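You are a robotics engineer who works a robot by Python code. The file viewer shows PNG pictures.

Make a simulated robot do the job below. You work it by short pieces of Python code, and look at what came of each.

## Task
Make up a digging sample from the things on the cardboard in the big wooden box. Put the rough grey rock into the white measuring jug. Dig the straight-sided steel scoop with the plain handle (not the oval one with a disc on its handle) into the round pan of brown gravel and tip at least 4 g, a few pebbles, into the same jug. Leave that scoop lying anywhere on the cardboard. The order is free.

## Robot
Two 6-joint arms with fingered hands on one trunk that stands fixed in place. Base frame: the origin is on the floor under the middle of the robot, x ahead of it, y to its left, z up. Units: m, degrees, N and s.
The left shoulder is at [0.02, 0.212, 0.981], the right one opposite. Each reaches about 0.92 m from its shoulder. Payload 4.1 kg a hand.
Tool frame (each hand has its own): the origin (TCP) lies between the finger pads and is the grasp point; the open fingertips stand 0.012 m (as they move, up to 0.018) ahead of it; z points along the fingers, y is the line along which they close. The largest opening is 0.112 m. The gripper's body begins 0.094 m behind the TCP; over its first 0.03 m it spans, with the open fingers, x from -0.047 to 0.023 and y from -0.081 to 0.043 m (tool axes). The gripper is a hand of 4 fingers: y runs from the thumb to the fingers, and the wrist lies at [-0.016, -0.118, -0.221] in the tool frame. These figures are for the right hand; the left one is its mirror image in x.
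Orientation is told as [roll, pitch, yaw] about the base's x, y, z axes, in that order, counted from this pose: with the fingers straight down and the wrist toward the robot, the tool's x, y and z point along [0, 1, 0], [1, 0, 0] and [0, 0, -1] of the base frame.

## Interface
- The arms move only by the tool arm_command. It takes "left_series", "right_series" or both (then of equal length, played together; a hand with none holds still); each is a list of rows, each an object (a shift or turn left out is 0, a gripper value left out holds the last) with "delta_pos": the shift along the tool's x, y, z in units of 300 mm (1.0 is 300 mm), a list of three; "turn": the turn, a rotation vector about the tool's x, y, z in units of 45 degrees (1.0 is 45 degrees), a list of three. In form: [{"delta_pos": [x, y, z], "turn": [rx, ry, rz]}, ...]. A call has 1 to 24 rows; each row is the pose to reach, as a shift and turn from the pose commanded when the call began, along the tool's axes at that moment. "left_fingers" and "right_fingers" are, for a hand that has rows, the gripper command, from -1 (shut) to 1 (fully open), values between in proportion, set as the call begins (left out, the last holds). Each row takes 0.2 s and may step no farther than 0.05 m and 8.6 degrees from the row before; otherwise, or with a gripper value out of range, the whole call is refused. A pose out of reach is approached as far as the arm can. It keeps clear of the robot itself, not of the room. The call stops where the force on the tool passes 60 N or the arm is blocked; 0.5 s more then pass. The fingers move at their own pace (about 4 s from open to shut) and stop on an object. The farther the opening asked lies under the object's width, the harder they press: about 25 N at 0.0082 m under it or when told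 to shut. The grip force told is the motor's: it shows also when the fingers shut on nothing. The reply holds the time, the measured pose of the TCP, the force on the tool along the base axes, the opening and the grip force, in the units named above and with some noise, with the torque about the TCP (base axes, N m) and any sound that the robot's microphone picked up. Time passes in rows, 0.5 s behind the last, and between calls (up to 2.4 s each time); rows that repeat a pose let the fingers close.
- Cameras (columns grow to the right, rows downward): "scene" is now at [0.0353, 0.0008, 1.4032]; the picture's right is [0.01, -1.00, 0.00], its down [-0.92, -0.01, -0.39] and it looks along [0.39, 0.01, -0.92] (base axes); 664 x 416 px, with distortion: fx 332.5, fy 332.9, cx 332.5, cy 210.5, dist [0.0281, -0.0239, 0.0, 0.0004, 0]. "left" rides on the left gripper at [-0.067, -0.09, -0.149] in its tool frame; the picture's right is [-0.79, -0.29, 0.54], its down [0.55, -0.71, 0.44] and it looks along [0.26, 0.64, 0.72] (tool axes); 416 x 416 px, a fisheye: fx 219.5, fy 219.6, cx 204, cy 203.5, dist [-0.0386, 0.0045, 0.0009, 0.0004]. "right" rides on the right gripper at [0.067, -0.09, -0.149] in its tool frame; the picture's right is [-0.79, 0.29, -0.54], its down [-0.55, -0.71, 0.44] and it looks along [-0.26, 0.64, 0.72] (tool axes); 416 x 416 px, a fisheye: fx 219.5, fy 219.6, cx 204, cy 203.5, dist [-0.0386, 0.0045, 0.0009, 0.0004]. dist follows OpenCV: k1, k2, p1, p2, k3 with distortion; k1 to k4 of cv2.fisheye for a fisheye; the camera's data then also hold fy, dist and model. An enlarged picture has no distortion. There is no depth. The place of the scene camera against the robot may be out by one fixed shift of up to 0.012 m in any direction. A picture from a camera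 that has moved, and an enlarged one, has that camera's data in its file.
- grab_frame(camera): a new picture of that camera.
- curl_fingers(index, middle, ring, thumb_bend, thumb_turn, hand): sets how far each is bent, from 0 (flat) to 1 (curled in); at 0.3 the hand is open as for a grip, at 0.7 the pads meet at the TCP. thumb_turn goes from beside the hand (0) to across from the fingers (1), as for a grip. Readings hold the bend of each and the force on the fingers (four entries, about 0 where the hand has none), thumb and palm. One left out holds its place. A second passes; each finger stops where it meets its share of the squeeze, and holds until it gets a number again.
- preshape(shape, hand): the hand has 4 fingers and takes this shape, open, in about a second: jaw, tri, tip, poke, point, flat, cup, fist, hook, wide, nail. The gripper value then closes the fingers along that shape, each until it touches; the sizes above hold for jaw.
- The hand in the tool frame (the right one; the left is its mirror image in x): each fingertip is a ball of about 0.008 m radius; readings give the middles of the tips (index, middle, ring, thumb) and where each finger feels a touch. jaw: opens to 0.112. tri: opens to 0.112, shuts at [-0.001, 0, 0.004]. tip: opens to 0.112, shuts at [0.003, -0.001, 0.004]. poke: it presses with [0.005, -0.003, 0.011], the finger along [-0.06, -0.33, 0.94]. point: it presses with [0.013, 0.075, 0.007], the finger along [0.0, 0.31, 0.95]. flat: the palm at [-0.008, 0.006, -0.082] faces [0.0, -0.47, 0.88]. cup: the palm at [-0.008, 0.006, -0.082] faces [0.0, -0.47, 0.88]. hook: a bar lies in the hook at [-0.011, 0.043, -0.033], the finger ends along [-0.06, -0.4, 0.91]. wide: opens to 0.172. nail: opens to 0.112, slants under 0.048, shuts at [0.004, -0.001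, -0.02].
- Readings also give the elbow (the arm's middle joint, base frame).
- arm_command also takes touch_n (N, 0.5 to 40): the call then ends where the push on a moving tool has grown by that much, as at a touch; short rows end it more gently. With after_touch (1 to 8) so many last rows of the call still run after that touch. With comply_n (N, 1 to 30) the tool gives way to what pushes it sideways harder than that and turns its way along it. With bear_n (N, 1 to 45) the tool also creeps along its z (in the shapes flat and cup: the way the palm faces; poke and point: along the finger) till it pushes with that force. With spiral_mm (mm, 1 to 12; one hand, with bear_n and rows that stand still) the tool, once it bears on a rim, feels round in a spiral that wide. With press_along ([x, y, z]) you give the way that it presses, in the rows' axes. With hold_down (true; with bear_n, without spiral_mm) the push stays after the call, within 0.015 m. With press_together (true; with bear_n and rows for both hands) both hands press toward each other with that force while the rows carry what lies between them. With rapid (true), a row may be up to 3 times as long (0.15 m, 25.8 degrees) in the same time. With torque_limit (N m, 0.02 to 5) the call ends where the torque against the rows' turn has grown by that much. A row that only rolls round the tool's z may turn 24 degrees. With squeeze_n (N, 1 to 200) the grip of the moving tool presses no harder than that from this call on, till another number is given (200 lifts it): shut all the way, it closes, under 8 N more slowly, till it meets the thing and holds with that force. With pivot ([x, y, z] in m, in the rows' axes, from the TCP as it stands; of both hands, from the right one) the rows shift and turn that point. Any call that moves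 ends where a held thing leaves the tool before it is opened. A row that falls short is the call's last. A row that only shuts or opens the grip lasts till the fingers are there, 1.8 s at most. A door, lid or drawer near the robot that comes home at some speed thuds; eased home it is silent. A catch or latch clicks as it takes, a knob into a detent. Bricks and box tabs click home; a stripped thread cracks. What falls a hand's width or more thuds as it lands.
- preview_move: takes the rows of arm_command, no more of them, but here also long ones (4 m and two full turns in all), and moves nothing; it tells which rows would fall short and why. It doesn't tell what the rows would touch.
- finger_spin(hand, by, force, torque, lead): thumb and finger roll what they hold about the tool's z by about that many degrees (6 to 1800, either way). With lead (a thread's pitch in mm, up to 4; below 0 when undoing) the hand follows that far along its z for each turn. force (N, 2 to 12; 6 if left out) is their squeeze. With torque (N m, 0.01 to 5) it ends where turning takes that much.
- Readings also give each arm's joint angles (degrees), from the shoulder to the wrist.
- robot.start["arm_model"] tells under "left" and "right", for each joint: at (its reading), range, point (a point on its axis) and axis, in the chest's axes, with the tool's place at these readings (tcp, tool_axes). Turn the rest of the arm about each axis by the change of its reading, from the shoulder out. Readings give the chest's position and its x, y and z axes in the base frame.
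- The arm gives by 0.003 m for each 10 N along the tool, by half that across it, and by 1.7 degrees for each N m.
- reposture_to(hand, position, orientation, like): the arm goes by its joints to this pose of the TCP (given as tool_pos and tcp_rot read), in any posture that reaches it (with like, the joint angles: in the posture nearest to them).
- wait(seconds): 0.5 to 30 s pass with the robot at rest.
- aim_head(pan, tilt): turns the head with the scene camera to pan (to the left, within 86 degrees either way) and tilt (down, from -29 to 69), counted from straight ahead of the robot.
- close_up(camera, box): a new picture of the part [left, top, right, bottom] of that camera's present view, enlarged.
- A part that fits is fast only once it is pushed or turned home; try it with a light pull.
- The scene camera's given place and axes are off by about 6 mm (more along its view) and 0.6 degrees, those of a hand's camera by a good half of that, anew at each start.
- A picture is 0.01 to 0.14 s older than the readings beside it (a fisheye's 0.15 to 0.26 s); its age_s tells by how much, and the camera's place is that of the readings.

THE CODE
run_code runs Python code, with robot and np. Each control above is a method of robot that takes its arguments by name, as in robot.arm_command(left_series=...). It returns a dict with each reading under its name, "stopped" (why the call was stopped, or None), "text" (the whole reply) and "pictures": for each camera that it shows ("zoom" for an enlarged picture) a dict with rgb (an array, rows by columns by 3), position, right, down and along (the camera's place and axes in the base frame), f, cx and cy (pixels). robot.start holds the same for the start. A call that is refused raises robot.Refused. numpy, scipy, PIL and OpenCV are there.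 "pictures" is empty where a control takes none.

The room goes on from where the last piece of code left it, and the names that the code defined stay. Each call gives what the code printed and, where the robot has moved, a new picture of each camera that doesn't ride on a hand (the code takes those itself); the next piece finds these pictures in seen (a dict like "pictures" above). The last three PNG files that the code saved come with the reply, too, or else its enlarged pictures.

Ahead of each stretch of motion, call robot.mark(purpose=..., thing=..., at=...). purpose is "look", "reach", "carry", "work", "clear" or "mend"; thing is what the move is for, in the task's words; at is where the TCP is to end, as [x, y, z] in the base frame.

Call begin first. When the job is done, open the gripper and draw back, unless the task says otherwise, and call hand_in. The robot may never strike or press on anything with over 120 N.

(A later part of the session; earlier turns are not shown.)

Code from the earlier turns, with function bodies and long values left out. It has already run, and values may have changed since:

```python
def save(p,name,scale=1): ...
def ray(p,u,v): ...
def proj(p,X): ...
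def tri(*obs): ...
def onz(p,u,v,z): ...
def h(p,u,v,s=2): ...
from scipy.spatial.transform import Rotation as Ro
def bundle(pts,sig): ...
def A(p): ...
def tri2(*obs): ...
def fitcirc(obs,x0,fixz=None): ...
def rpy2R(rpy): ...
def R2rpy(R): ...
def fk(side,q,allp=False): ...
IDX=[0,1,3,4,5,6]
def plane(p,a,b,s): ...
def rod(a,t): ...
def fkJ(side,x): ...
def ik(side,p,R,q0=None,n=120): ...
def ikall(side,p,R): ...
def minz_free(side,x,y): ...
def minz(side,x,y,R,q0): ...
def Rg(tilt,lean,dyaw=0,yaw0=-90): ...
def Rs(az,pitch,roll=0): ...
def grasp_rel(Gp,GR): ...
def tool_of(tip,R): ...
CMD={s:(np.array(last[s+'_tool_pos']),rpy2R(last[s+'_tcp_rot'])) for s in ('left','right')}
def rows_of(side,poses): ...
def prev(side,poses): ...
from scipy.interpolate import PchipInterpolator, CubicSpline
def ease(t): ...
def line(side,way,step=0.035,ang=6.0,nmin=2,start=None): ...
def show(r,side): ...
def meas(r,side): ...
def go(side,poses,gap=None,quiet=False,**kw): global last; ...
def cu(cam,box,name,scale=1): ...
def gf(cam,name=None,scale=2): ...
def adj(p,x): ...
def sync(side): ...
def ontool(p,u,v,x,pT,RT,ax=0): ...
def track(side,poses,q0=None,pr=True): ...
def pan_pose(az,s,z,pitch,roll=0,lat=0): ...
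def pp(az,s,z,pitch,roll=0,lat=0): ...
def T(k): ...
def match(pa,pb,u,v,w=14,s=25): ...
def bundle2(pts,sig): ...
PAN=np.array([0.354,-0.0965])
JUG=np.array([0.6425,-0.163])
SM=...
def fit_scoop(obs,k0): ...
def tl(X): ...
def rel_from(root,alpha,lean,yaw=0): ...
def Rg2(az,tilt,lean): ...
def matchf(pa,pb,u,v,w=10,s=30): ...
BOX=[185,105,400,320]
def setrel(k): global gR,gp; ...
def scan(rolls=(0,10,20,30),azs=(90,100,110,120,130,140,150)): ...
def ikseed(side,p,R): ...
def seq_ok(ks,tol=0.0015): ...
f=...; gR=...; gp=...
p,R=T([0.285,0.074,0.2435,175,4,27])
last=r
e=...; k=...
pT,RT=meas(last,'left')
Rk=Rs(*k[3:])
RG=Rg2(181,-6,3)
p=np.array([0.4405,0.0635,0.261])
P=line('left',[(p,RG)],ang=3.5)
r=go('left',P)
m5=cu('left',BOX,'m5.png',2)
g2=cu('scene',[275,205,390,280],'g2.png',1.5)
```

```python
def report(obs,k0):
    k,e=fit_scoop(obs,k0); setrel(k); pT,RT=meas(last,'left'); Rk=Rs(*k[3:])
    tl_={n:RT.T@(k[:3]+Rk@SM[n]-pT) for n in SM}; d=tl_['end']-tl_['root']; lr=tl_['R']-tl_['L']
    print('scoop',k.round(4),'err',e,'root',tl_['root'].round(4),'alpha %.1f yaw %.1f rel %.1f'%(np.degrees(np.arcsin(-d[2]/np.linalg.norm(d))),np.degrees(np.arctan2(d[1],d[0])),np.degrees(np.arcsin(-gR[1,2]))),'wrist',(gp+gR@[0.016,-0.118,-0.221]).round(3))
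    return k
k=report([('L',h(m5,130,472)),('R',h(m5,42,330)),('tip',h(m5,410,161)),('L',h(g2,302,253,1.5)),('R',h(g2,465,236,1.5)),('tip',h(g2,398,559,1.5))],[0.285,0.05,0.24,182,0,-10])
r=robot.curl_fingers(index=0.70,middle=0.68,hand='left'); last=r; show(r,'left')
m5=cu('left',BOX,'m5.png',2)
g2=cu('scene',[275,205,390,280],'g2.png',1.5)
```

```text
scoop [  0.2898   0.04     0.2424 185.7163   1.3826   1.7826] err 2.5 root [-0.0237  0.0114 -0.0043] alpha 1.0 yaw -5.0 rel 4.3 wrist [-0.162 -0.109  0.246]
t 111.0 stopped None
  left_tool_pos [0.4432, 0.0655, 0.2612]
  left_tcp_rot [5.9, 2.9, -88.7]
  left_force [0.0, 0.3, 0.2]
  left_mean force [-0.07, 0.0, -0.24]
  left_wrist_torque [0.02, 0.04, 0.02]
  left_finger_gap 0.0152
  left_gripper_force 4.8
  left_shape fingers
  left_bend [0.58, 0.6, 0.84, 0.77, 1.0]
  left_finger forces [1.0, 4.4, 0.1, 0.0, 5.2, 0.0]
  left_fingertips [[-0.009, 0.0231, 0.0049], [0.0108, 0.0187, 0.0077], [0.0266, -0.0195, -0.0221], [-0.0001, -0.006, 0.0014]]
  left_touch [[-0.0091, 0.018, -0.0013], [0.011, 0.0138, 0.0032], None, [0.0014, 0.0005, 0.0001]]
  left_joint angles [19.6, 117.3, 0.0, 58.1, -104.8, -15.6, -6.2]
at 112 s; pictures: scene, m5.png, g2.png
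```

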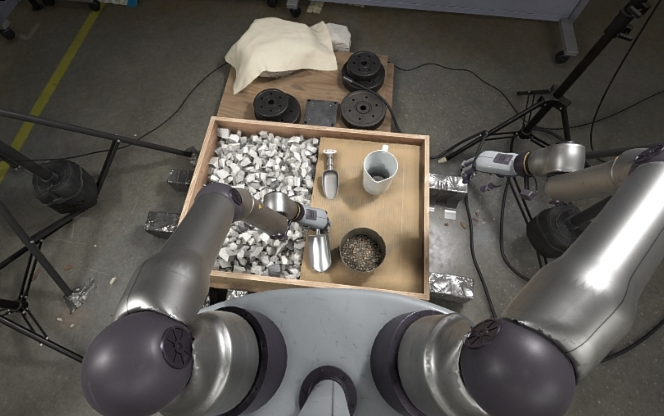

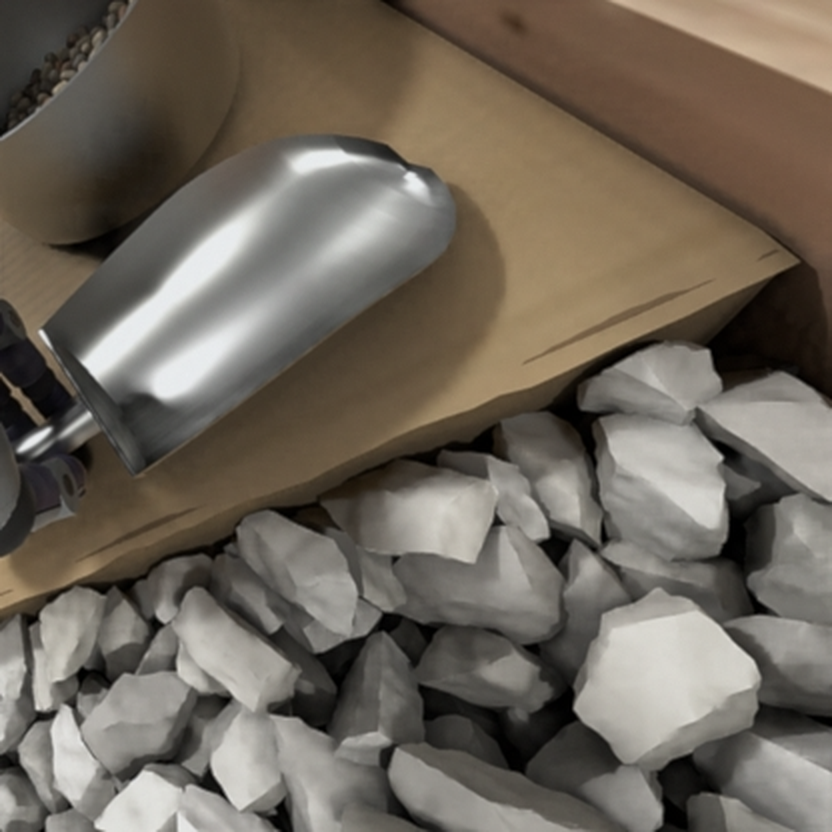

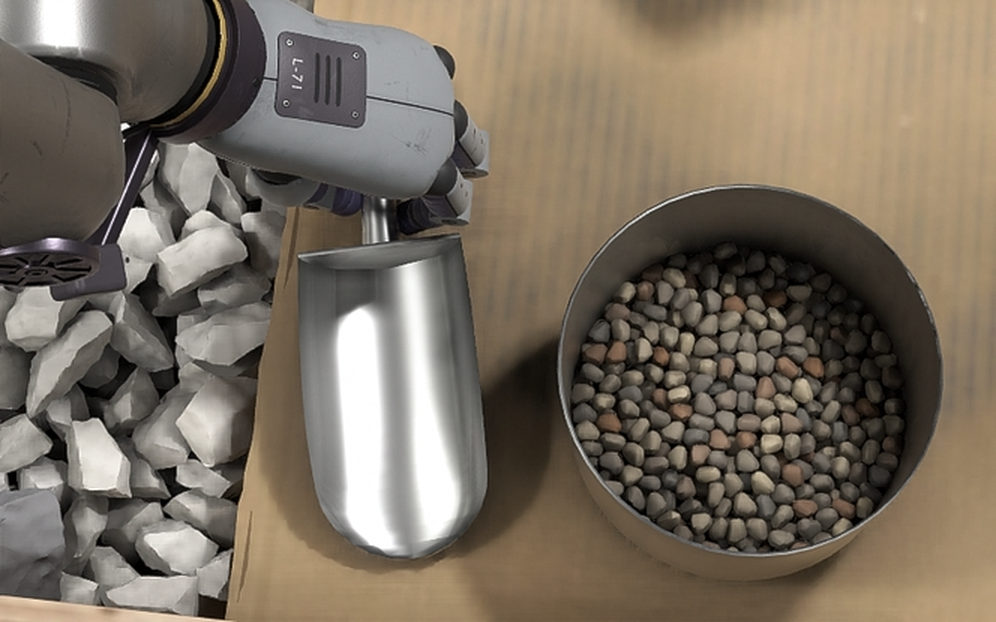

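```python
r=robot.wait(seconds=0.5); last=r; show(r,'left')
m5=cu('left',BOX,'m5.png',2)
g2=cu('scene',[275,205,390,280],'g2.png',1.5)
f1=cu('right',[55,55,135,135],'f1.png',2.5)
```

```text
t 114.5 stopped None
  left_tool_pos [0.4432, 0.0655, 0.2612]
  left_tcp_rot [5.9, 2.9, -88.7]
  left_force [0.1, 0.0, 0.1]
  left_mean force [-0.03, 0.25, -0.16]
  left_wrist_torque [0.01, 0.02, -0.06]
  left_finger_gap 0.0152
  left_gripper_force 5.3
  left_shape fingers
  left_bend [0.58, 0.6, 0.84, 0.77, 1.0]
  left_finger forces [1.0, 4.4, 0.1, 0.0, 5.1, 0.1]
  left_fingertips [[-0.009, 0.0231, 0.0049], [0.0108, 0.0187, 0.0077], [0.0266, -0.0195, -0.0221], [-0.0001, -0.006, 0.0014]]
  left_touch [[-0.0092, 0.0175, -0.0013], [0.0111, 0.014, 0.0041], None, [0.0004, 0.001, -0.0003]]
  left_joint angles [19.6, 117.3, 0.0, 58.1, -104.8, -15.6, -6.2]
at 116 s; pictures: scene, m5.png, g2.png, f1.png
```

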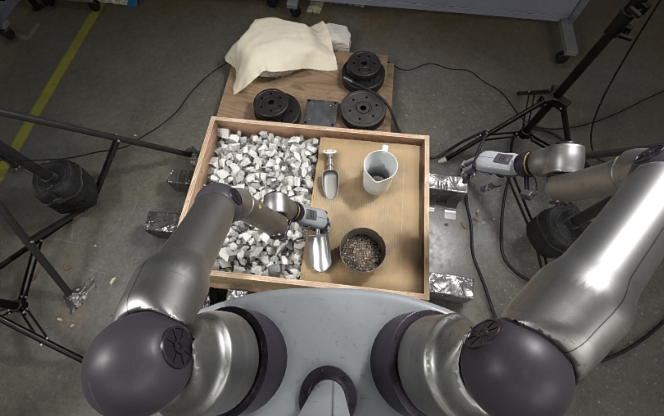

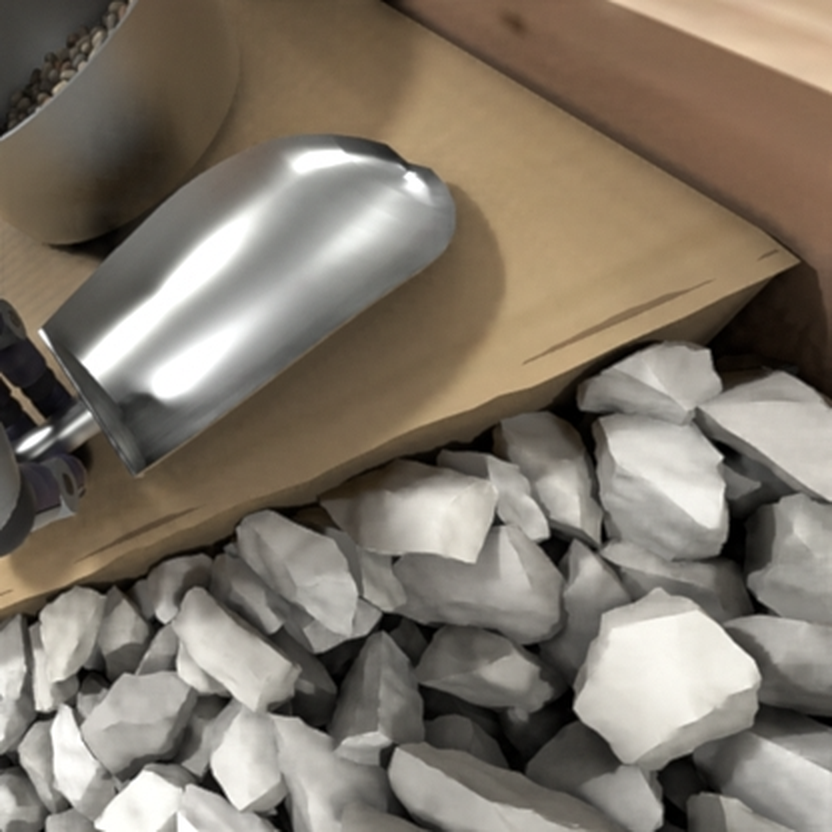

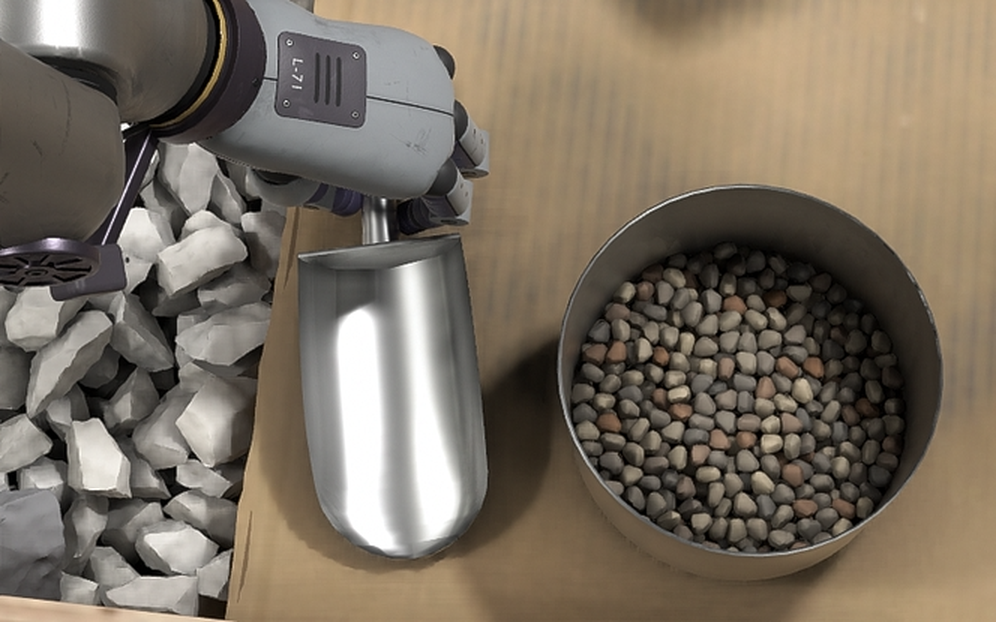

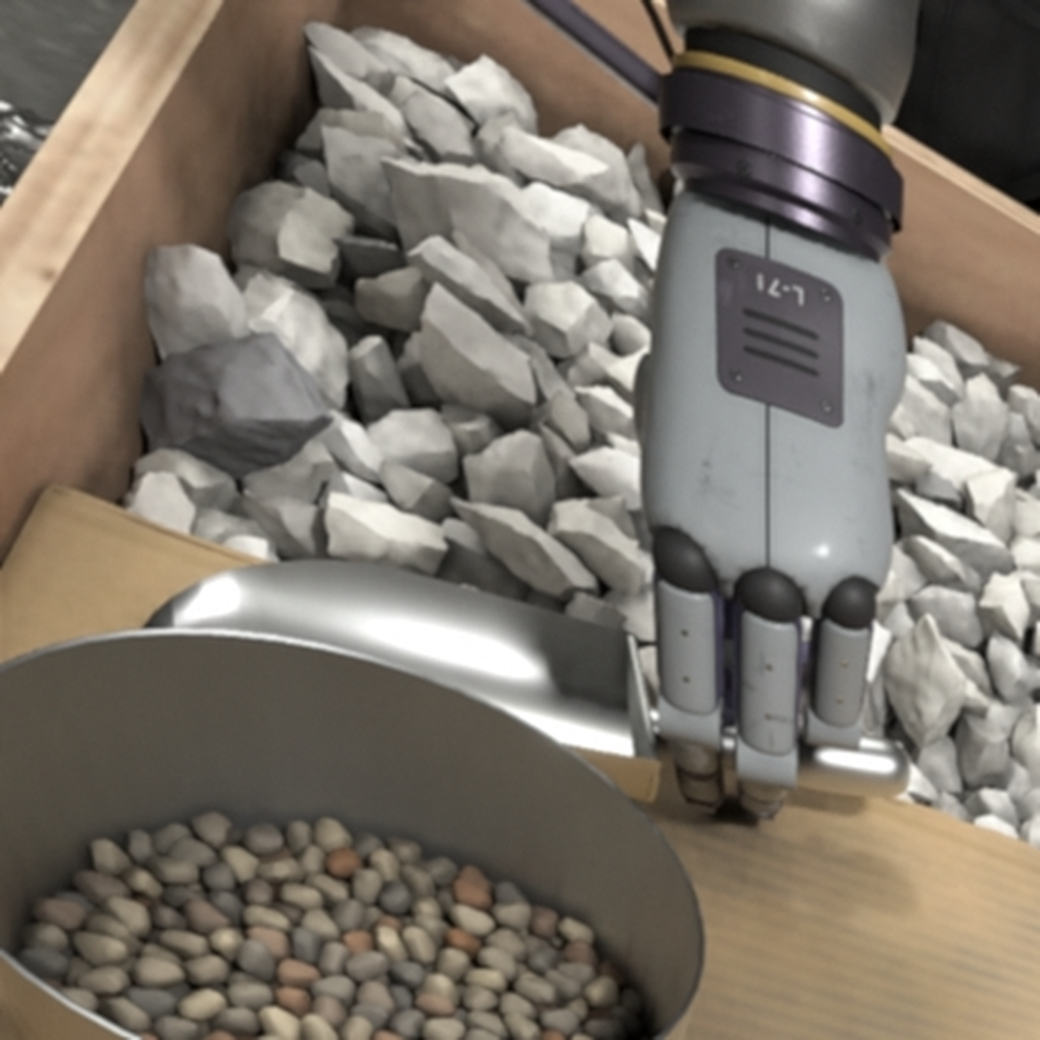

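```python
k=report([('L',h(m5,135,477)),('R',h(m5,39,333)),('tip',h(m5,412,164)),('L',h(g2,298,256,1.5)),('R',h(g2,460,233,1.5)),('tip',h(g2,398,559,1.5)),('L',h(f1,631,634,2.5)),('R',h(f1,645,756,2.5)),('end',h(f1,877,768,2.5))],[0.285,0.05,0.24,182,0,-10])
r=robot.curl_fingers(index=0.72,middle=0.68,thumb_bend=0.78,hand='left'); last=r; show(r,'left')
m5=cu('left',BOX,'m5.png',2)
```

```text
scoop [  0.2897   0.04     0.2415 185.5619   1.5554   5.6832] err 2.3 root [-0.0238  0.0105 -0.0038] alpha 1.3 yaw -5.2 rel 8.1 wrist [-0.163 -0.093  0.253]
t 118.8 stopped None
  left_tool_pos [0.4431, 0.0655, 0.2613]
  left_tcp_rot [5.9, 2.9, -88.7]
  left_force [-0.2, -0.3, 0.6]
  left_mean force [0.17, -0.05, -0.5]
  left_wrist_torque [0.01, 0.02, -0.01]
  left_finger_gap 0.0124
  left_gripper_force 22.2
  left_shape fingers
  left_bend [0.53, 0.57, 0.84, 0.76, 1.0]
  left_finger forces [10.4, 11.7, 0.0, 0.1, 22.6, 0.0]
  left_fingertips [[-0.0082, 0.029, 0.0068], [0.0111, 0.0233, 0.0079], [0.0266, -0.0195, -0.0221], [-0.0025, 0.0043, -0.0033]]
  left_touch [[-0.0105, 0.0269, -0.0042], [0.0113, 0.0235, -0.0021], None, [-0.0023, 0.0103, -0.004]]
  left_joint angles [19.6, 117.3, 0.0, 58.1, -104.8, -15.6, -6.1]
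at 119 s; pictures: scene, m5.png
```

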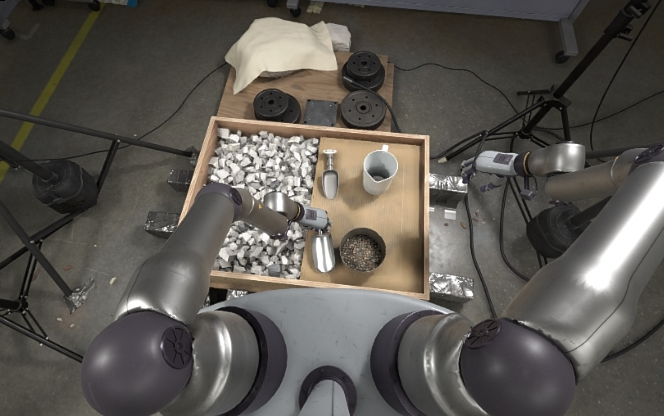

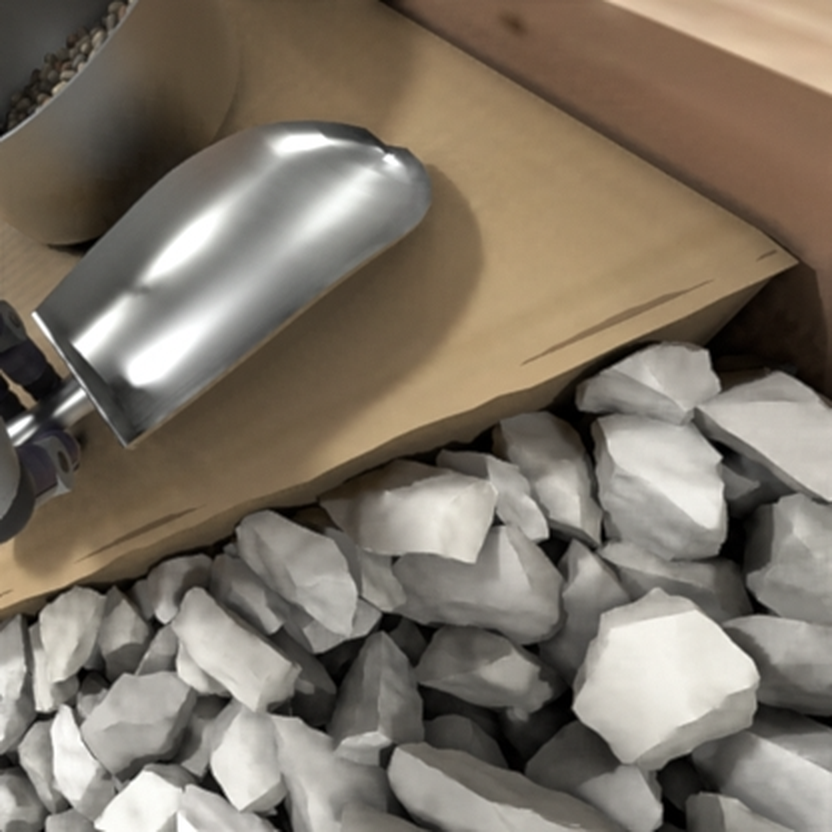

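```python
r=robot.curl_fingers(ring=0.82,hand='left'); last=r; show(r,'left')
m5=cu('left',BOX,'m5.png',1.5)
sync('left'); p0,R0_=CMD['left']
robot.mark(purpose='carry',thing='straight-sided steel scoop with the plain handle',at=[float(v) for v in p0+[0,0.008,0.04]])
if r['left_finger forces'][4]>8:
    P=[(p0+[0,dz*0.2,dz],R0_) for dz in (0.002,0.006,0.012,0.019,0.026,0.033,0.038,0.04,0.04)]
    r=go('left',P)
m6=cu('left',BOX,'m6.png',2)
f1=cu('right',[55,55,135,135],'f1.png',2.5)
g2=cu('scene',[275,205,390,280],'g2.png',1.5)
```

```text
t 122.2 stopped None
  left_tool_pos [0.4435, 0.0655, 0.2609]
  left_tcp_rot [6.0, 2.9, -88.7]
  left_force [-0.7, -0.5, -0.3]
  left_mean force [-0.01, -0.02, -0.25]
  left_wrist_torque [0.0, -0.07, -0.04]
  left_finger_gap 0.0082
  left_gripper_force 15.9
  left_shape fingers
  left_bend [0.57, 0.61, 0.82, 0.73, 1.0]
  left_finger forces [5.7, 8.7, 4.2, 0.0, 13.9, 0.1]
  left_fingertips [[-0.0082, 0.0248, 0.0061], [0.0109, 0.0182, 0.0067], [0.0272, -0.0147, -0.0191], [-0.0022, 0.0027, -0.0006]]
  left_touch [[-0.0101, 0.0219, -0.0065], [0.0107, 0.02, -0.0034], [0.029, 0.0056, -0.0194], [-0.0016, 0.0076, -0.0034]]
  left_joint angles [19.6, 117.4, 0.0, 58.0, -104.6, -15.6, -6.4]
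t 124.3 stopped None
  left_tool_pos [0.4422, 0.0727, 0.3014]
  left_tcp_rot [6.0, 2.9, -88.7]
  left_force [-0.7, 1.3, -0.6]
  left_wrist_torque [0.02, -0.09, -0.01]
  left_finger_gap 0.0078
  left_gripper_force 16.7
  left_shape fingers
  left_bend [0.57, 0.61, 0.82, 0.73, 1.0]
  left_finger forces [5.8, 9.1, 4.8, 0.0, 14.0, 0.0]
  left_fingertips [[-0.0085, 0.025, 0.0059], [0.0109, 0.0192, 0.0068], [0.0265, -0.0149, -0.0172], [-0.0022, 0.0027, -0.0006]]
  left_touch [[-0.0104, 0.0246, -0.0102], [0.0114, 0.0207, -0.0053], [0.0293, 0.0065, -0.0175], [0.0004, 0.0078, -0.0039]]
  left_joint angles [14.8, 108.3, 0.0, 73.4, -76.6, -15.5, -30.4]
  left joints allow a turn about the tool's z of [0.0, 0.0]
  cmd [0.4435 0.0735 0.3009] [  6.    2.9 -88.7]
at 125 s; pictures: scene, m6.png, f1.png, g2.png
```

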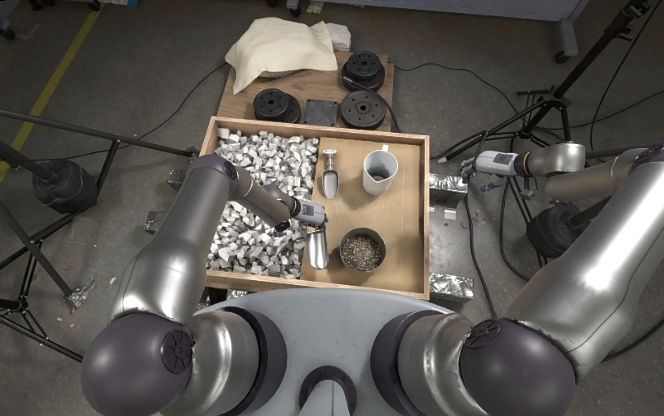

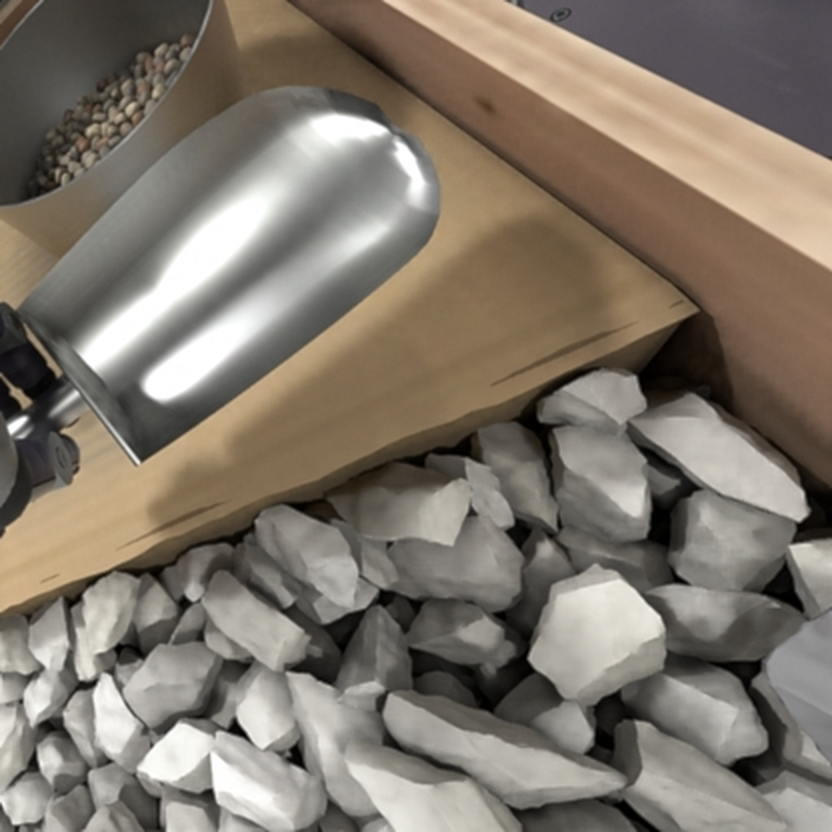

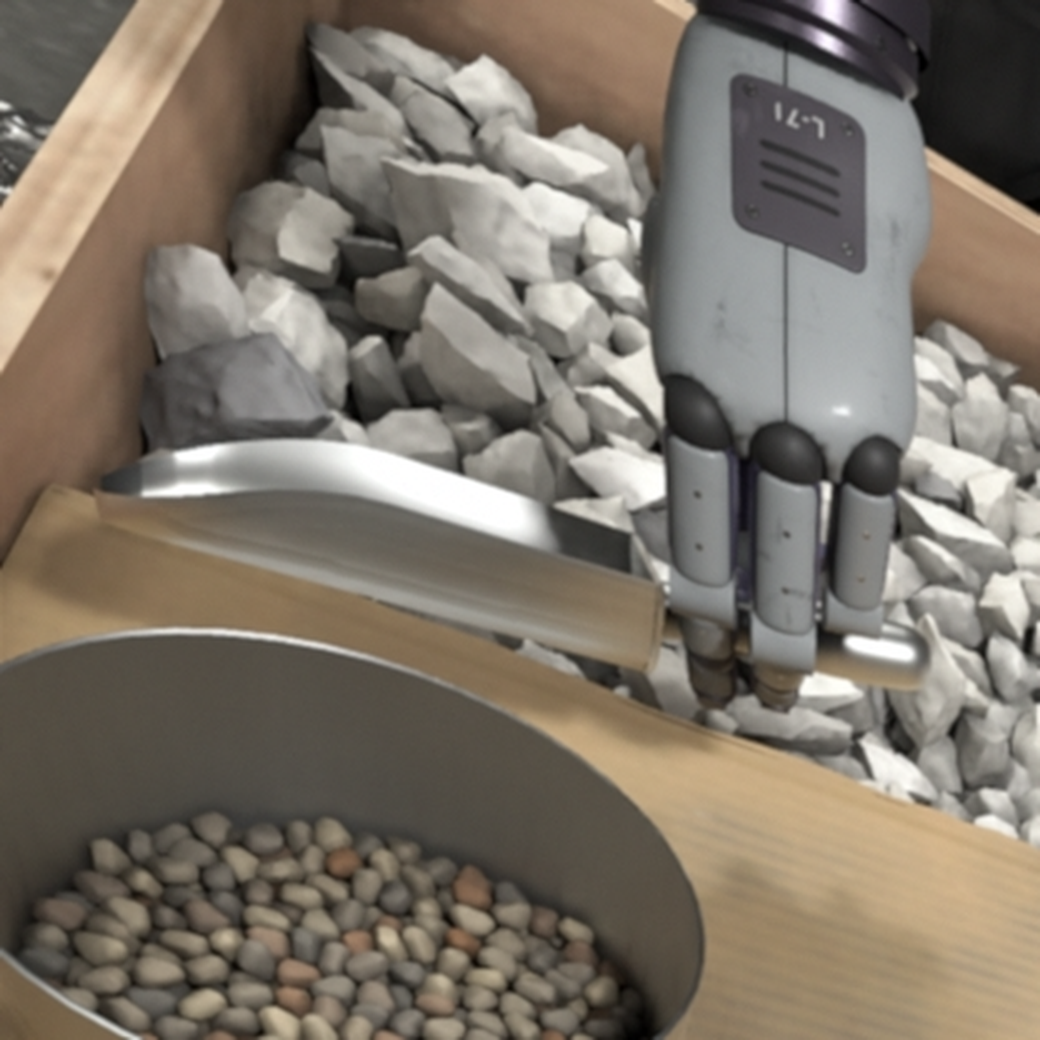

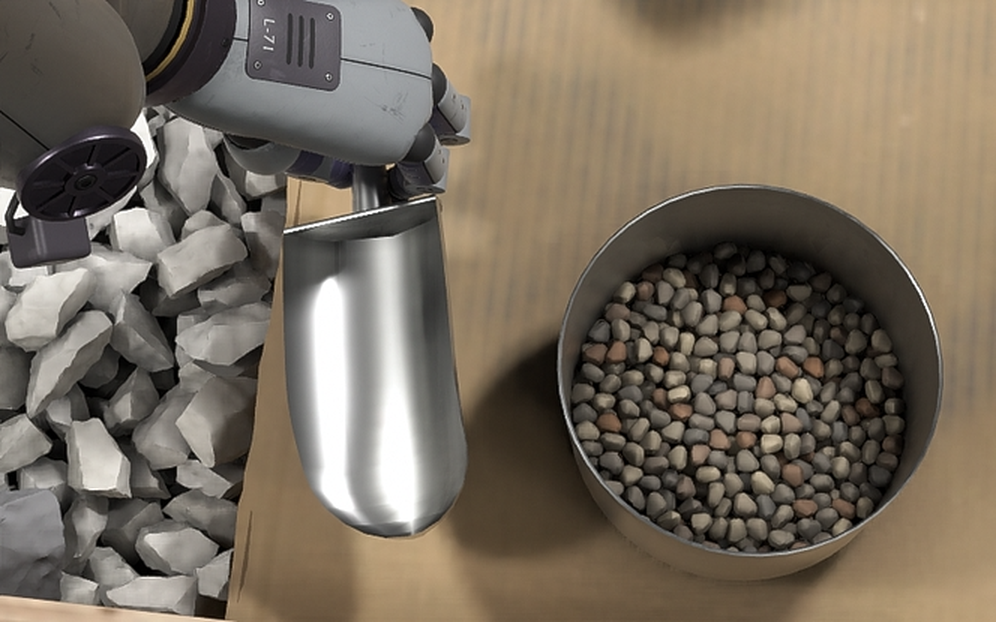

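```python
k=report([('L',h(m6,138,465)),('R',h(m6,16,312)),('tip',h(m6,391,124)),('L',h(g2,284,232,1.5)),('R',h(g2,437,197,1.5)),('tip',h(g2,396,537,1.5)),('tip',h(f1,98,487,2.5)),('end',h(f1,897,658,2.5))],[0.285,0.05,0.28,185,0,15])
r=robot.wait(seconds=0.5); last=r; show(r,'left')
m7=cu('left',BOX,'m7.png',2); print([matchf(m6,m7,u,v) for u,v in ((196,66),(69,229))])
def feas():
    dig={roll:[az for az in range(110,301,10) if seq_ok([pp(az,s,z,pitch,roll) for s,pitch,z in ((0.01,42,0.246),(0.058,31,0.243),(0.064,20,0.27))])] for roll in (-10,0,10,20)}
    pour={roll:[az for az in range(200,291,10) if seq_ok([[JUG[0]-0.017,JUG[1]+0.013,0.385,az,pitch,roll] for pitch in (25,40)])] for roll in (0,15,25,35,45)}
    f=lambda d:{r_:(v[0],v[-1]) for r_,v in d.items() if v}
    print('dig',f(dig),'pour',f(pour))
feas()
```

```text
scoop [  0.2884   0.0369   0.2919 185.6811   0.0878  22.7166] err 2.5 root [-0.0236  0.0154 -0.0097] alpha -0.8 yaw -6.9 rel 25.0 wrist [-0.158 -0.026  0.267]
t 128.4 stopped None
  left_tool_pos [0.4424, 0.0728, 0.3014]
  left_tcp_rot [6.0, 2.9, -88.7]
  left_force [-1.2, 0.0, -0.9]
  left_mean force [-0.06, 0.07, -0.96]
  left_wrist_torque [0.0, -0.08, 0.0]
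  left_finger_gap 0.0078
  left_gripper_force 16.7
  left_shape fingers
  left_bend [0.57, 0.61, 0.82, 0.73, 1.0]
  left_finger forces [5.8, 9.2, 5.0, 0.0, 13.8, 0.0]
  left_fingertips [[-0.0085, 0.025, 0.0059], [0.0109, 0.0192, 0.0068], [0.0265, -0.0149, -0.0172], [-0.0022, 0.0027, -0.0006]]
  left_touch [[-0.0101, 0.0241, -0.011], [0.0105, 0.0217, -0.0049], [0.0301, 0.0066, -0.0181], [-0.0002, 0.008, -0.0035]]
  left_joint angles [14.8, 108.3, 0.0, 73.4, -76.8, -15.4, -30.3]
[(-0.2, -0.2, 1.0), (0.0, 0.0, 1.0)]
dig {0: (110, 130), 10: (120, 170), 20: (140, 180)} pour {25: (240, 240), 35: (230, 260), 45: (230, 260)}
at 129 s; pictures: scene, m7.png
```

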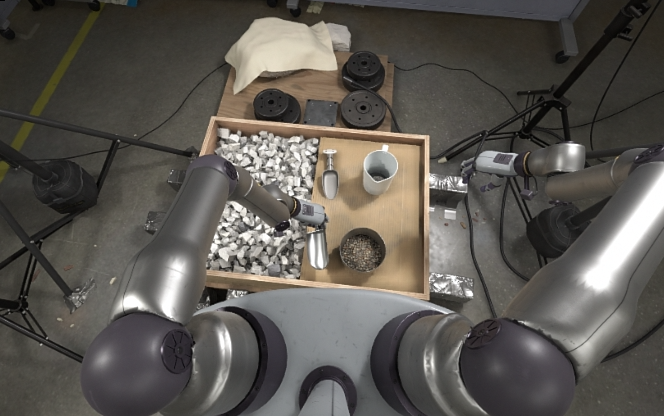

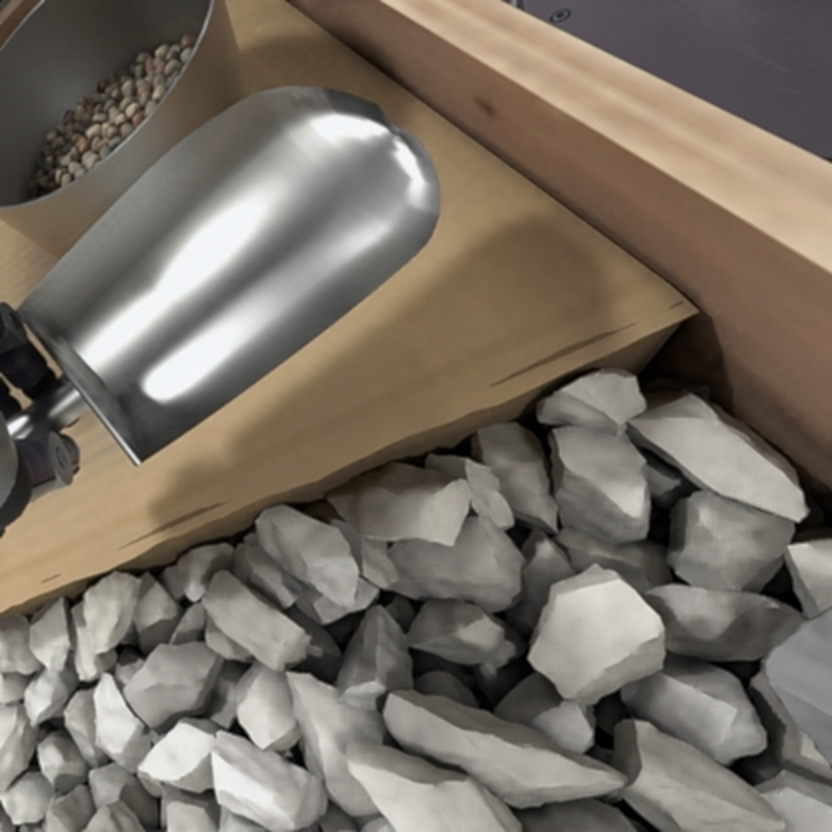

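```python
kcur=k.copy()
def exit_pt(roll):
    ph=np.radians(roll); return np.array([-np.interp(abs(roll),[0,29,53,70],[0,0.006,0.016,0.028]),-0.035*np.sin(ph),0.035*(1-np.cos(ph))+0.003])
u_sh=np.array([0.02,0.212])-JUG; u_sh/=np.linalg.norm(u_sh)
def pour_pose(d,back,z,az,pitch,roll):
    R=Rs(az,pitch,roll); hd=np.array([np.cos(np.radians(az)),np.sin(np.radians(az))])
    E=np.array([*(JUG+d*u_sh-back*hd),z]); return [*(E-R@exit_pt(roll)),az,pitch,roll]
def need_d(z,az,pitch,roll):
    q,e=ikseed('left',*T(pour_pose(0.12,0.012,z,az,pitch,roll)))
    if e>3e-4: return 9
    d=0.12
    for st in (0.02,0.004):
        while d>-0.05:
            q2,e=ik('left',*T(pour_pose(d-st,0.012,z,az,pitch,roll)),q,60)
            if e>3e-4: break
            d-=st; q=q2
    return round(d,3)
for z in (0.39,0.42):
  for roll in (10,18,26,34):
    print(z,roll,[min((need_d(z,az,pitch,roll),az) for az in range(200,291,10)) for pitch in (15,25,35,45)])
```

```text
0.39 10 [(0.032, 290), (0.06, 270), (0.076, 230), (0.064, 210)]
0.39 18 [(0.016, 280), (0.04, 260), (0.052, 230), (0.044, 210)]
0.39 26 [(0.004, 280), (0.02, 260), (0.032, 230), (0.028, 210)]
0.39 34 [(-0.0, 270), (0.008, 260), (0.016, 240), (0.016, 220)]
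0.42 10 [(0.016, 290), (0.048, 260), (0.06, 240), (0.052, 220)]
0.42 18 [(-0.0, 280), (0.024, 260), (0.036, 240), (0.028, 220)]
0.42 26 [(-0.016, 280), (0.004, 260), (0.012, 240), (0.008, 220)]
0.42 34 [(-0.024, 270), (-0.012, 260), (-0.004, 240), (-0.004, 220)]
at 129 s; pictures: none, as the robot has not moved
```

```python
SURF=[]
for ph in range(-80,81,10):
    xf=-np.interp(abs(ph),[0,29,53,70,80],[0,0.006,0.016,0.03,0.06])
    for x in np.linspace(xf,-0.131,40): SURF.append([x,0.035*np.sin(np.radians(ph)),0.035*(1-np.cos(np.radians(ph)))])
SURF=np.array(SURF)
def clear(k_):
    R=Rs(*k_[3:]); t=np.array(k_[:3]); p,RT=T(k_)
    X=t+SURF@R.T; rr=np.hypot(*(X[:,:2]-PAN).T)
    def dist(rr,z):
        zz=np.clip(z,0.243,0.3176); return np.hypot(rr-(0.071+(zz-0.243)/0.0746*0.005),z-zz)
    F=p+np.array(last['left_fingertips'])@RT.T
    H=t+np.linspace(SM['root'],SM['end'],20)@R.T
    return [round(float(v),4) for v in (dist(rr,X[:,2]).min(),dist(np.hypot(*(F[:,:2]-PAN).T),F[:,2]).min()-0.009,dist(np.hypot(*(H[:,:2]-PAN).T),H[:,2]).min()-0.009,X[:,2].min())]
def kpath(keys,step=0.03,ang=6.0,eas=True,n=None):
    K=np.array(keys,float); W=[T(k_) for k_ in K]
    d=[max(np.linalg.norm(b[0]-a[0])/step,np.linalg.norm(kb[:3]-ka[:3])/step,np.degrees(Ro.from_matrix(a[1].T@b[1]).magnitude())/ang,1e-3) for a,b,ka,kb in zip(W,W[1:],K,K[1:])]
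    s=np.concatenate([[0],np.cumsum(d)]); n=n or max(2,int(np.ceil(s[-1]))); f=PchipInterpolator(s,K)
    return [f((ease((i+1)/n) if eas else (i+1)/n)*s[-1]) for i in range(n)]
def know():
    p,RT=CMD['left']; R=RT@gR.T; a=Ro.from_matrix(R).as_euler('ZYX',degrees=True); a[0]%=360
    return np.array([*(p-R@gp),*a])
def check(ks,q0=None):
    o=track('left',[T(k_) for k_ in ks],q0=q0,pr=False)
    for k_,(q,e) in zip(ks,o): print(np.array(k_[:3]).round(3),np.array(k_[3:]).round(0),q[IDX],e,clear(k_))
    return o[-1][0]
sync('left'); print(know())
for az,roll in ((150,12),(160,14),(170,16)):
    print(az,roll)
    check([pp(az,-0.012,0.285,44,roll),pp(az,-0.008,0.268,44,roll),pp(az,0.012,0.249,42,roll),pp(az,0.035,0.244,37,roll),pp(az,0.057,0.244,33,roll),pp(az+3,0.062,0.262,26,roll),pp(az+8,0.063,0.285,16,roll),pp(az+16,0.062,0.31,6,roll),pp(az+28,0.055,0.34,-2,roll),pp(az+45,0.045,0.38,-10,roll)],q0=[-8,112,0,75,-50,-40,-80])
```

```text
[  0.28863633   0.03697271   0.29186849 185.68105519   0.08775715  22.71657315]
150 12
[ 0.364 -0.103  0.285] [150  44  12] [ -20.6  110.3   82.9  -21.5  -46.4 -100.8] 0.0 [0.0198, 0.0721, 0.0638, 0.285]
[ 0.361 -0.1    0.268] [150  44  12] [ -19.4  112.9   79.9  -22.5  -45.9 -100.9] 0.0 [0.0104, 0.0557, 0.0464, 0.268]
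[ 0.344 -0.09   0.249] [150  42  12] [ -18.1  115.4   77.9  -23.1  -44.4 -100.9] 0.0 [0.0069, 0.0276, 0.0225, 0.249]
[ 0.324 -0.079  0.244] [150  37  12] [-18.1 115.7  76.8 -23.  -39.1 -98.8] 0.0 [0.0071, 0.0074, 0.0157, 0.244]
[ 0.305 -0.068  0.244] [150  33  12] [-18.2 115.5  77.3 -22.6 -35.7 -97.5] 0.0 [0.0134, 0.0032, 0.0202, 0.244]
[ 0.299 -0.068  0.262] [153  26  12] [-20.3 113.8  74.6 -21.2 -26.3 -90.7] 0.0 [0.0103, 0.0022, 0.0198, 0.262]
[ 0.296 -0.073  0.285] [158  16  12] [-20.8 113.5  67.8 -28.9 -12.3 -73.8] 0.0 [0.0108, -0.0003, 0.0156, 0.2849]
[ 0.294 -0.082  0.31 ] [166   6  12] [-15.4 113.5  64.8 -70.5  -4.6 -26.3] 0.0 [0.0087, 0.0026, 0.0151, 0.3095]
[ 0.299 -0.095  0.34 ] [178  -2  12] [  -8.1  111.3   65.5 -106.6   -4.2   16.4] 0.0073 [0.0171, 0.0149, 0.0255, 0.3347]
[ 0.311 -0.108  0.38 ] [195 -10  12] [  -2.4  106.8   69.5 -116.6   -5.8   39.6] 0.006 [0.0398, 0.0354, 0.0481, 0.3565]
160 14
[ 0.365 -0.101  0.285] [160  44  14] [-20.7 110.7  83.5 -14.3 -50.6 -99.3] 0.0 [0.0194, 0.0722, 0.0638, 0.285]
[ 0.362 -0.099  0.268] [160  44  14] [-19.7 113.3  80.5 -15.2 -50.1 -99.5] 0.0 [0.01, 0.0557, 0.0463, 0.268]
[ 0.343 -0.092  0.249] [160  42  14] [-18.7 115.9  78.4 -15.8 -48.8 -99.2] 0.0 [0.0064, 0.0276, 0.0224, 0.249]
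[ 0.321 -0.085  0.244] [160  37  14] [-18.6 116.2  77.3 -15.8 -43.5 -96.9] 0.0 [0.0066, 0.0075, 0.0155, 0.244]
[ 0.3   -0.077  0.244] [160  33  14] [-18.6 116.   77.8 -15.7 -40.2 -95.3] 0.0 [0.0132, 0.0033, 0.02, 0.244]
[ 0.295 -0.078  0.262] [163  26  14] [-19.9 113.9  75.6 -14.2 -30.8 -89.3] 0.0 [0.0103, 0.0023, 0.0196, 0.262]
[ 0.292 -0.083  0.285] [168  16  14] [-19.8 112.9  69.3 -18.1 -16.5 -76.6] 0.0 [0.0108, -0.0002, 0.0155, 0.2847]
[ 0.292 -0.092  0.31 ] [176   6  14] [-16.8 112.6  65.7 -37.   -7.2 -49.2] 0.0 [0.0084, 0.0027, 0.0149, 0.3093]
[ 0.3   -0.104  0.34 ] [188  -2  14] [-12.  110.1  68.  -55.7  -5.4 -21.1] 0.0 [0.0169, 0.015, 0.0253, 0.3345]
[ 0.313 -0.116  0.38 ] [205 -10  14] [ -8.3 104.9  74.8 -48.4  -7.5 -13.5] 0.0 [0.0395, 0.0355, 0.048, 0.3563]
170 16
[ 0.366 -0.099  0.285] [170  44  16] [-21.1 111.2  84.2  -7.4 -55.1 -97.1] 0.0 [0.0189, 0.0722, 0.0637, 0.285]
[ 0.362 -0.098  0.268] [170  44  16] [-20.2 113.9  81.   -8.2 -54.6 -97.3] 0.0 [0.0096, 0.0557, 0.0462, 0.268]
[ 0.342 -0.094  0.249] [170  42  16] [-19.5 116.7  78.7  -8.6 -53.2 -96.7] 0.0 [0.006, 0.0277, 0.0222, 0.249]
[ 0.32  -0.09   0.244] [170  37  16] [-19.3 116.9  77.8  -8.9 -48.2 -94.3] 0.0 [0.0062, 0.0075, 0.0153, 0.244]
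[ 0.298 -0.087  0.244] [170  33  16] [-19.4 116.8  78.3  -9.  -45.  -92.3] 0.0 [0.013, 0.0034, 0.0198, 0.244]
[ 0.292 -0.089  0.262] [173  26  16] [-19.8 114.2  76.8  -7.8 -35.9 -87. ] 0.0 [0.0103, 0.0024, 0.0194, 0.2619]
[ 0.291 -0.094  0.285] [178  16  16] [-18.7 112.5  71.7  -9.9 -22.1 -76.9] 0.0 [0.0105, -0.0, 0.0153, 0.2845]
[ 0.292 -0.103  0.31 ] [186   6  16] [-16.  111.5  68.  -18.8 -12.1 -59.2] 0.0 [0.0079, 0.0028, 0.0148, 0.3091]
[ 0.302 -0.113  0.34 ] [198  -2  16] [-12.5 108.8  70.4 -25.1 -10.1 -42.1] 0.0 [0.0166, 0.0151, 0.0252, 0.3342]
[ 0.317 -0.122  0.38 ] [215 -10  16] [ -8.2 103.7  78.9 -21.8 -14.6 -31.1] 0.0 [0.0393, 0.0357, 0.0478, 0.356]
at 129 s; pictures: none, as the robot has not moved
```

```python
AZ,RO=162,13
ks=kpath([know(),[0.298,0.025,0.335,182,6,20],[0.325,-0.04,0.348,173,22,17],[0.355,-0.092,0.32,164,39,14],pp(AZ,-0.012,0.28,44,RO)],step=0.022,ang=4.0)
print(len(ks)); check(ks)
P=[T(k_) for k_ in ks]
print(prev('left',P+[T(pp(AZ,*a,RO)) for a in ((0.012,0.249,42),(0.035,0.243,37),(0.057,0.243,33))])['text'])
robot.mark(purpose='carry',thing='straight-sided steel scoop to the round pan of brown gravel',at=[float(v) for v in P[-1][0]])
r=go('left',P+[P[-1]])
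BOX2=[185,70,385,270]
def views(rb=[20,60,130,170],sb=[305,205,420,280]):
    global m,f,g
    m=cu('left',BOX2,'m.png',2); f=cu('right',rb,'f.png',2.5); g=cu('scene',sb,'g.png',1.5)
views()
```

```text
15
[0.29  0.036 0.303] [185.   1.  22.] [ 12.5 106.2  76.7 -68.5 -15.6 -37.2] 0.0 [0.0424, 0.0801, 0.0794, 0.3003]
[0.292 0.034 0.316] [184.   2.  21.] [  9.4 103.6  80.6 -58.3 -16.2 -45.8] 0.0 [0.0437, 0.0767, 0.0781, 0.3137]
[0.295 0.029 0.329] [183.   4.  21.] [  6.  101.3  84.  -48.7 -17.2 -53.9] 0.0 [0.0458, 0.0751, 0.0785, 0.3266]
[0.299 0.024 0.336] [182.   7.  20.] [  2.8  99.7  86.3 -40.5 -18.6 -61.3] 0.0 [0.0458, 0.0743, 0.0788, 0.3345]
[0.304 0.012 0.341] [180.  10.  19.] [ -1.   98.9  87.9 -32.6 -20.7 -68.3] 0.0 [0.0418, 0.0725, 0.0774, 0.3395]
[ 0.311 -0.005  0.345] [178.  14.  18.] [ -5.5  98.4  89.4 -25.5 -23.8 -74.7] 0.0 [0.0357, 0.0727, 0.0777, 0.3436]
[ 0.318 -0.023  0.347] [175.  18.  18.] [ -9.9  98.3  90.5 -19.7 -27.5 -79.9] 0.0 [0.03, 0.0772, 0.0818, 0.3465]
[ 0.325 -0.04   0.348] [173.  22.  17.] [-13.8  98.4  91.4 -15.4 -31.3 -84.2] 0.0 [0.0309, 0.0844, 0.0883, 0.3476]
[ 0.333 -0.055  0.346] [171.  26.  16.] [-17.   99.2  91.8 -12.4 -35.3 -87.9] 0.0 [0.0348, 0.0907, 0.0933, 0.3456]
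[ 0.34 -0.07  0.34] [168.  31.  15.] [-19.7 100.6  91.6 -10.4 -39.5 -91.1] 0.0 [0.0403, 0.0944, 0.0953, 0.3398]
[ 0.347 -0.082  0.332] [166.  35.  15.] [-21.6 102.4  90.8  -9.3 -43.4 -93.7] 0.0 [0.0436, 0.0955, 0.0944, 0.3317]
[ 0.353 -0.09   0.323] [164.  38.  14.] [-22.7 104.3  89.8  -9.  -46.7 -95.8] 0.0 [0.044, 0.0942, 0.0911, 0.3226]
[ 0.358 -0.095  0.311] [163.  41.  14.] [-22.9 106.4  88.   -9.1 -49.1 -97.5] 0.0 [0.0395, 0.0887, 0.0838, 0.3109]
[ 0.362 -0.099  0.294] [162.  43.  13.] [-22.4 109.3  85.   -9.7 -50.4 -98.7] 0.0 [0.0269, 0.0777, 0.0707, 0.2944]
[ 0.365 -0.1    0.28 ] [162.  44.  13.] [-21.8 111.7  82.2 -10.4 -51.1 -99.6] 0.0 [0.016, 0.0679, 0.059, 0.28]
every row is in reach
left fingertips at the last pose, as now bent (base frame): [[0.415, -0.121, 0.324], [0.431, -0.122, 0.337], [0.435, -0.095, 0.372], [0.421, -0.102, 0.337]]
t 134.4 stopped None
  left_tool_pos [0.4679, -0.1148, 0.3982]
  left_tcp_rot [50.1, 12.0, -102.4]
  left_force [-0.6, 0.2, -2.0]
  left_wrist_torque [-0.02, -0.06, -0.01]
  left_finger_gap 0.0066
  left_gripper_force 15.7
  left_shape fingers
  left_bend [0.57, 0.61, 0.82, 0.73, 1.0]
  left_finger forces [6.4, 8.0, 4.0, 0.0, 13.0, 0.0]
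  left_fingertips [[-0.0085, 0.025, 0.0059], [0.0109, 0.0192, 0.0068], [0.0265, -0.0149, -0.0172], [-0.0018, 0.0051, -0.0007]]
  left_touch [[-0.0099, 0.024, -0.0115], [0.0109, 0.0219, -0.0071], [0.0289, 0.0061, -0.0179], [-0.0006, 0.0093, -0.0069]]
  left_joint angles [-22.0, 111.6, 0.0, 82.6, -10.3, -51.2, -99.4]
  left joints allow a turn about the tool's z of [30.0, -20.0]
  cmd [ 0.4699 -0.1146  0.3978] [  50.3   12.1 -102.3]
at 135 s; pictures: scene, m.png, f.png, g.png
```

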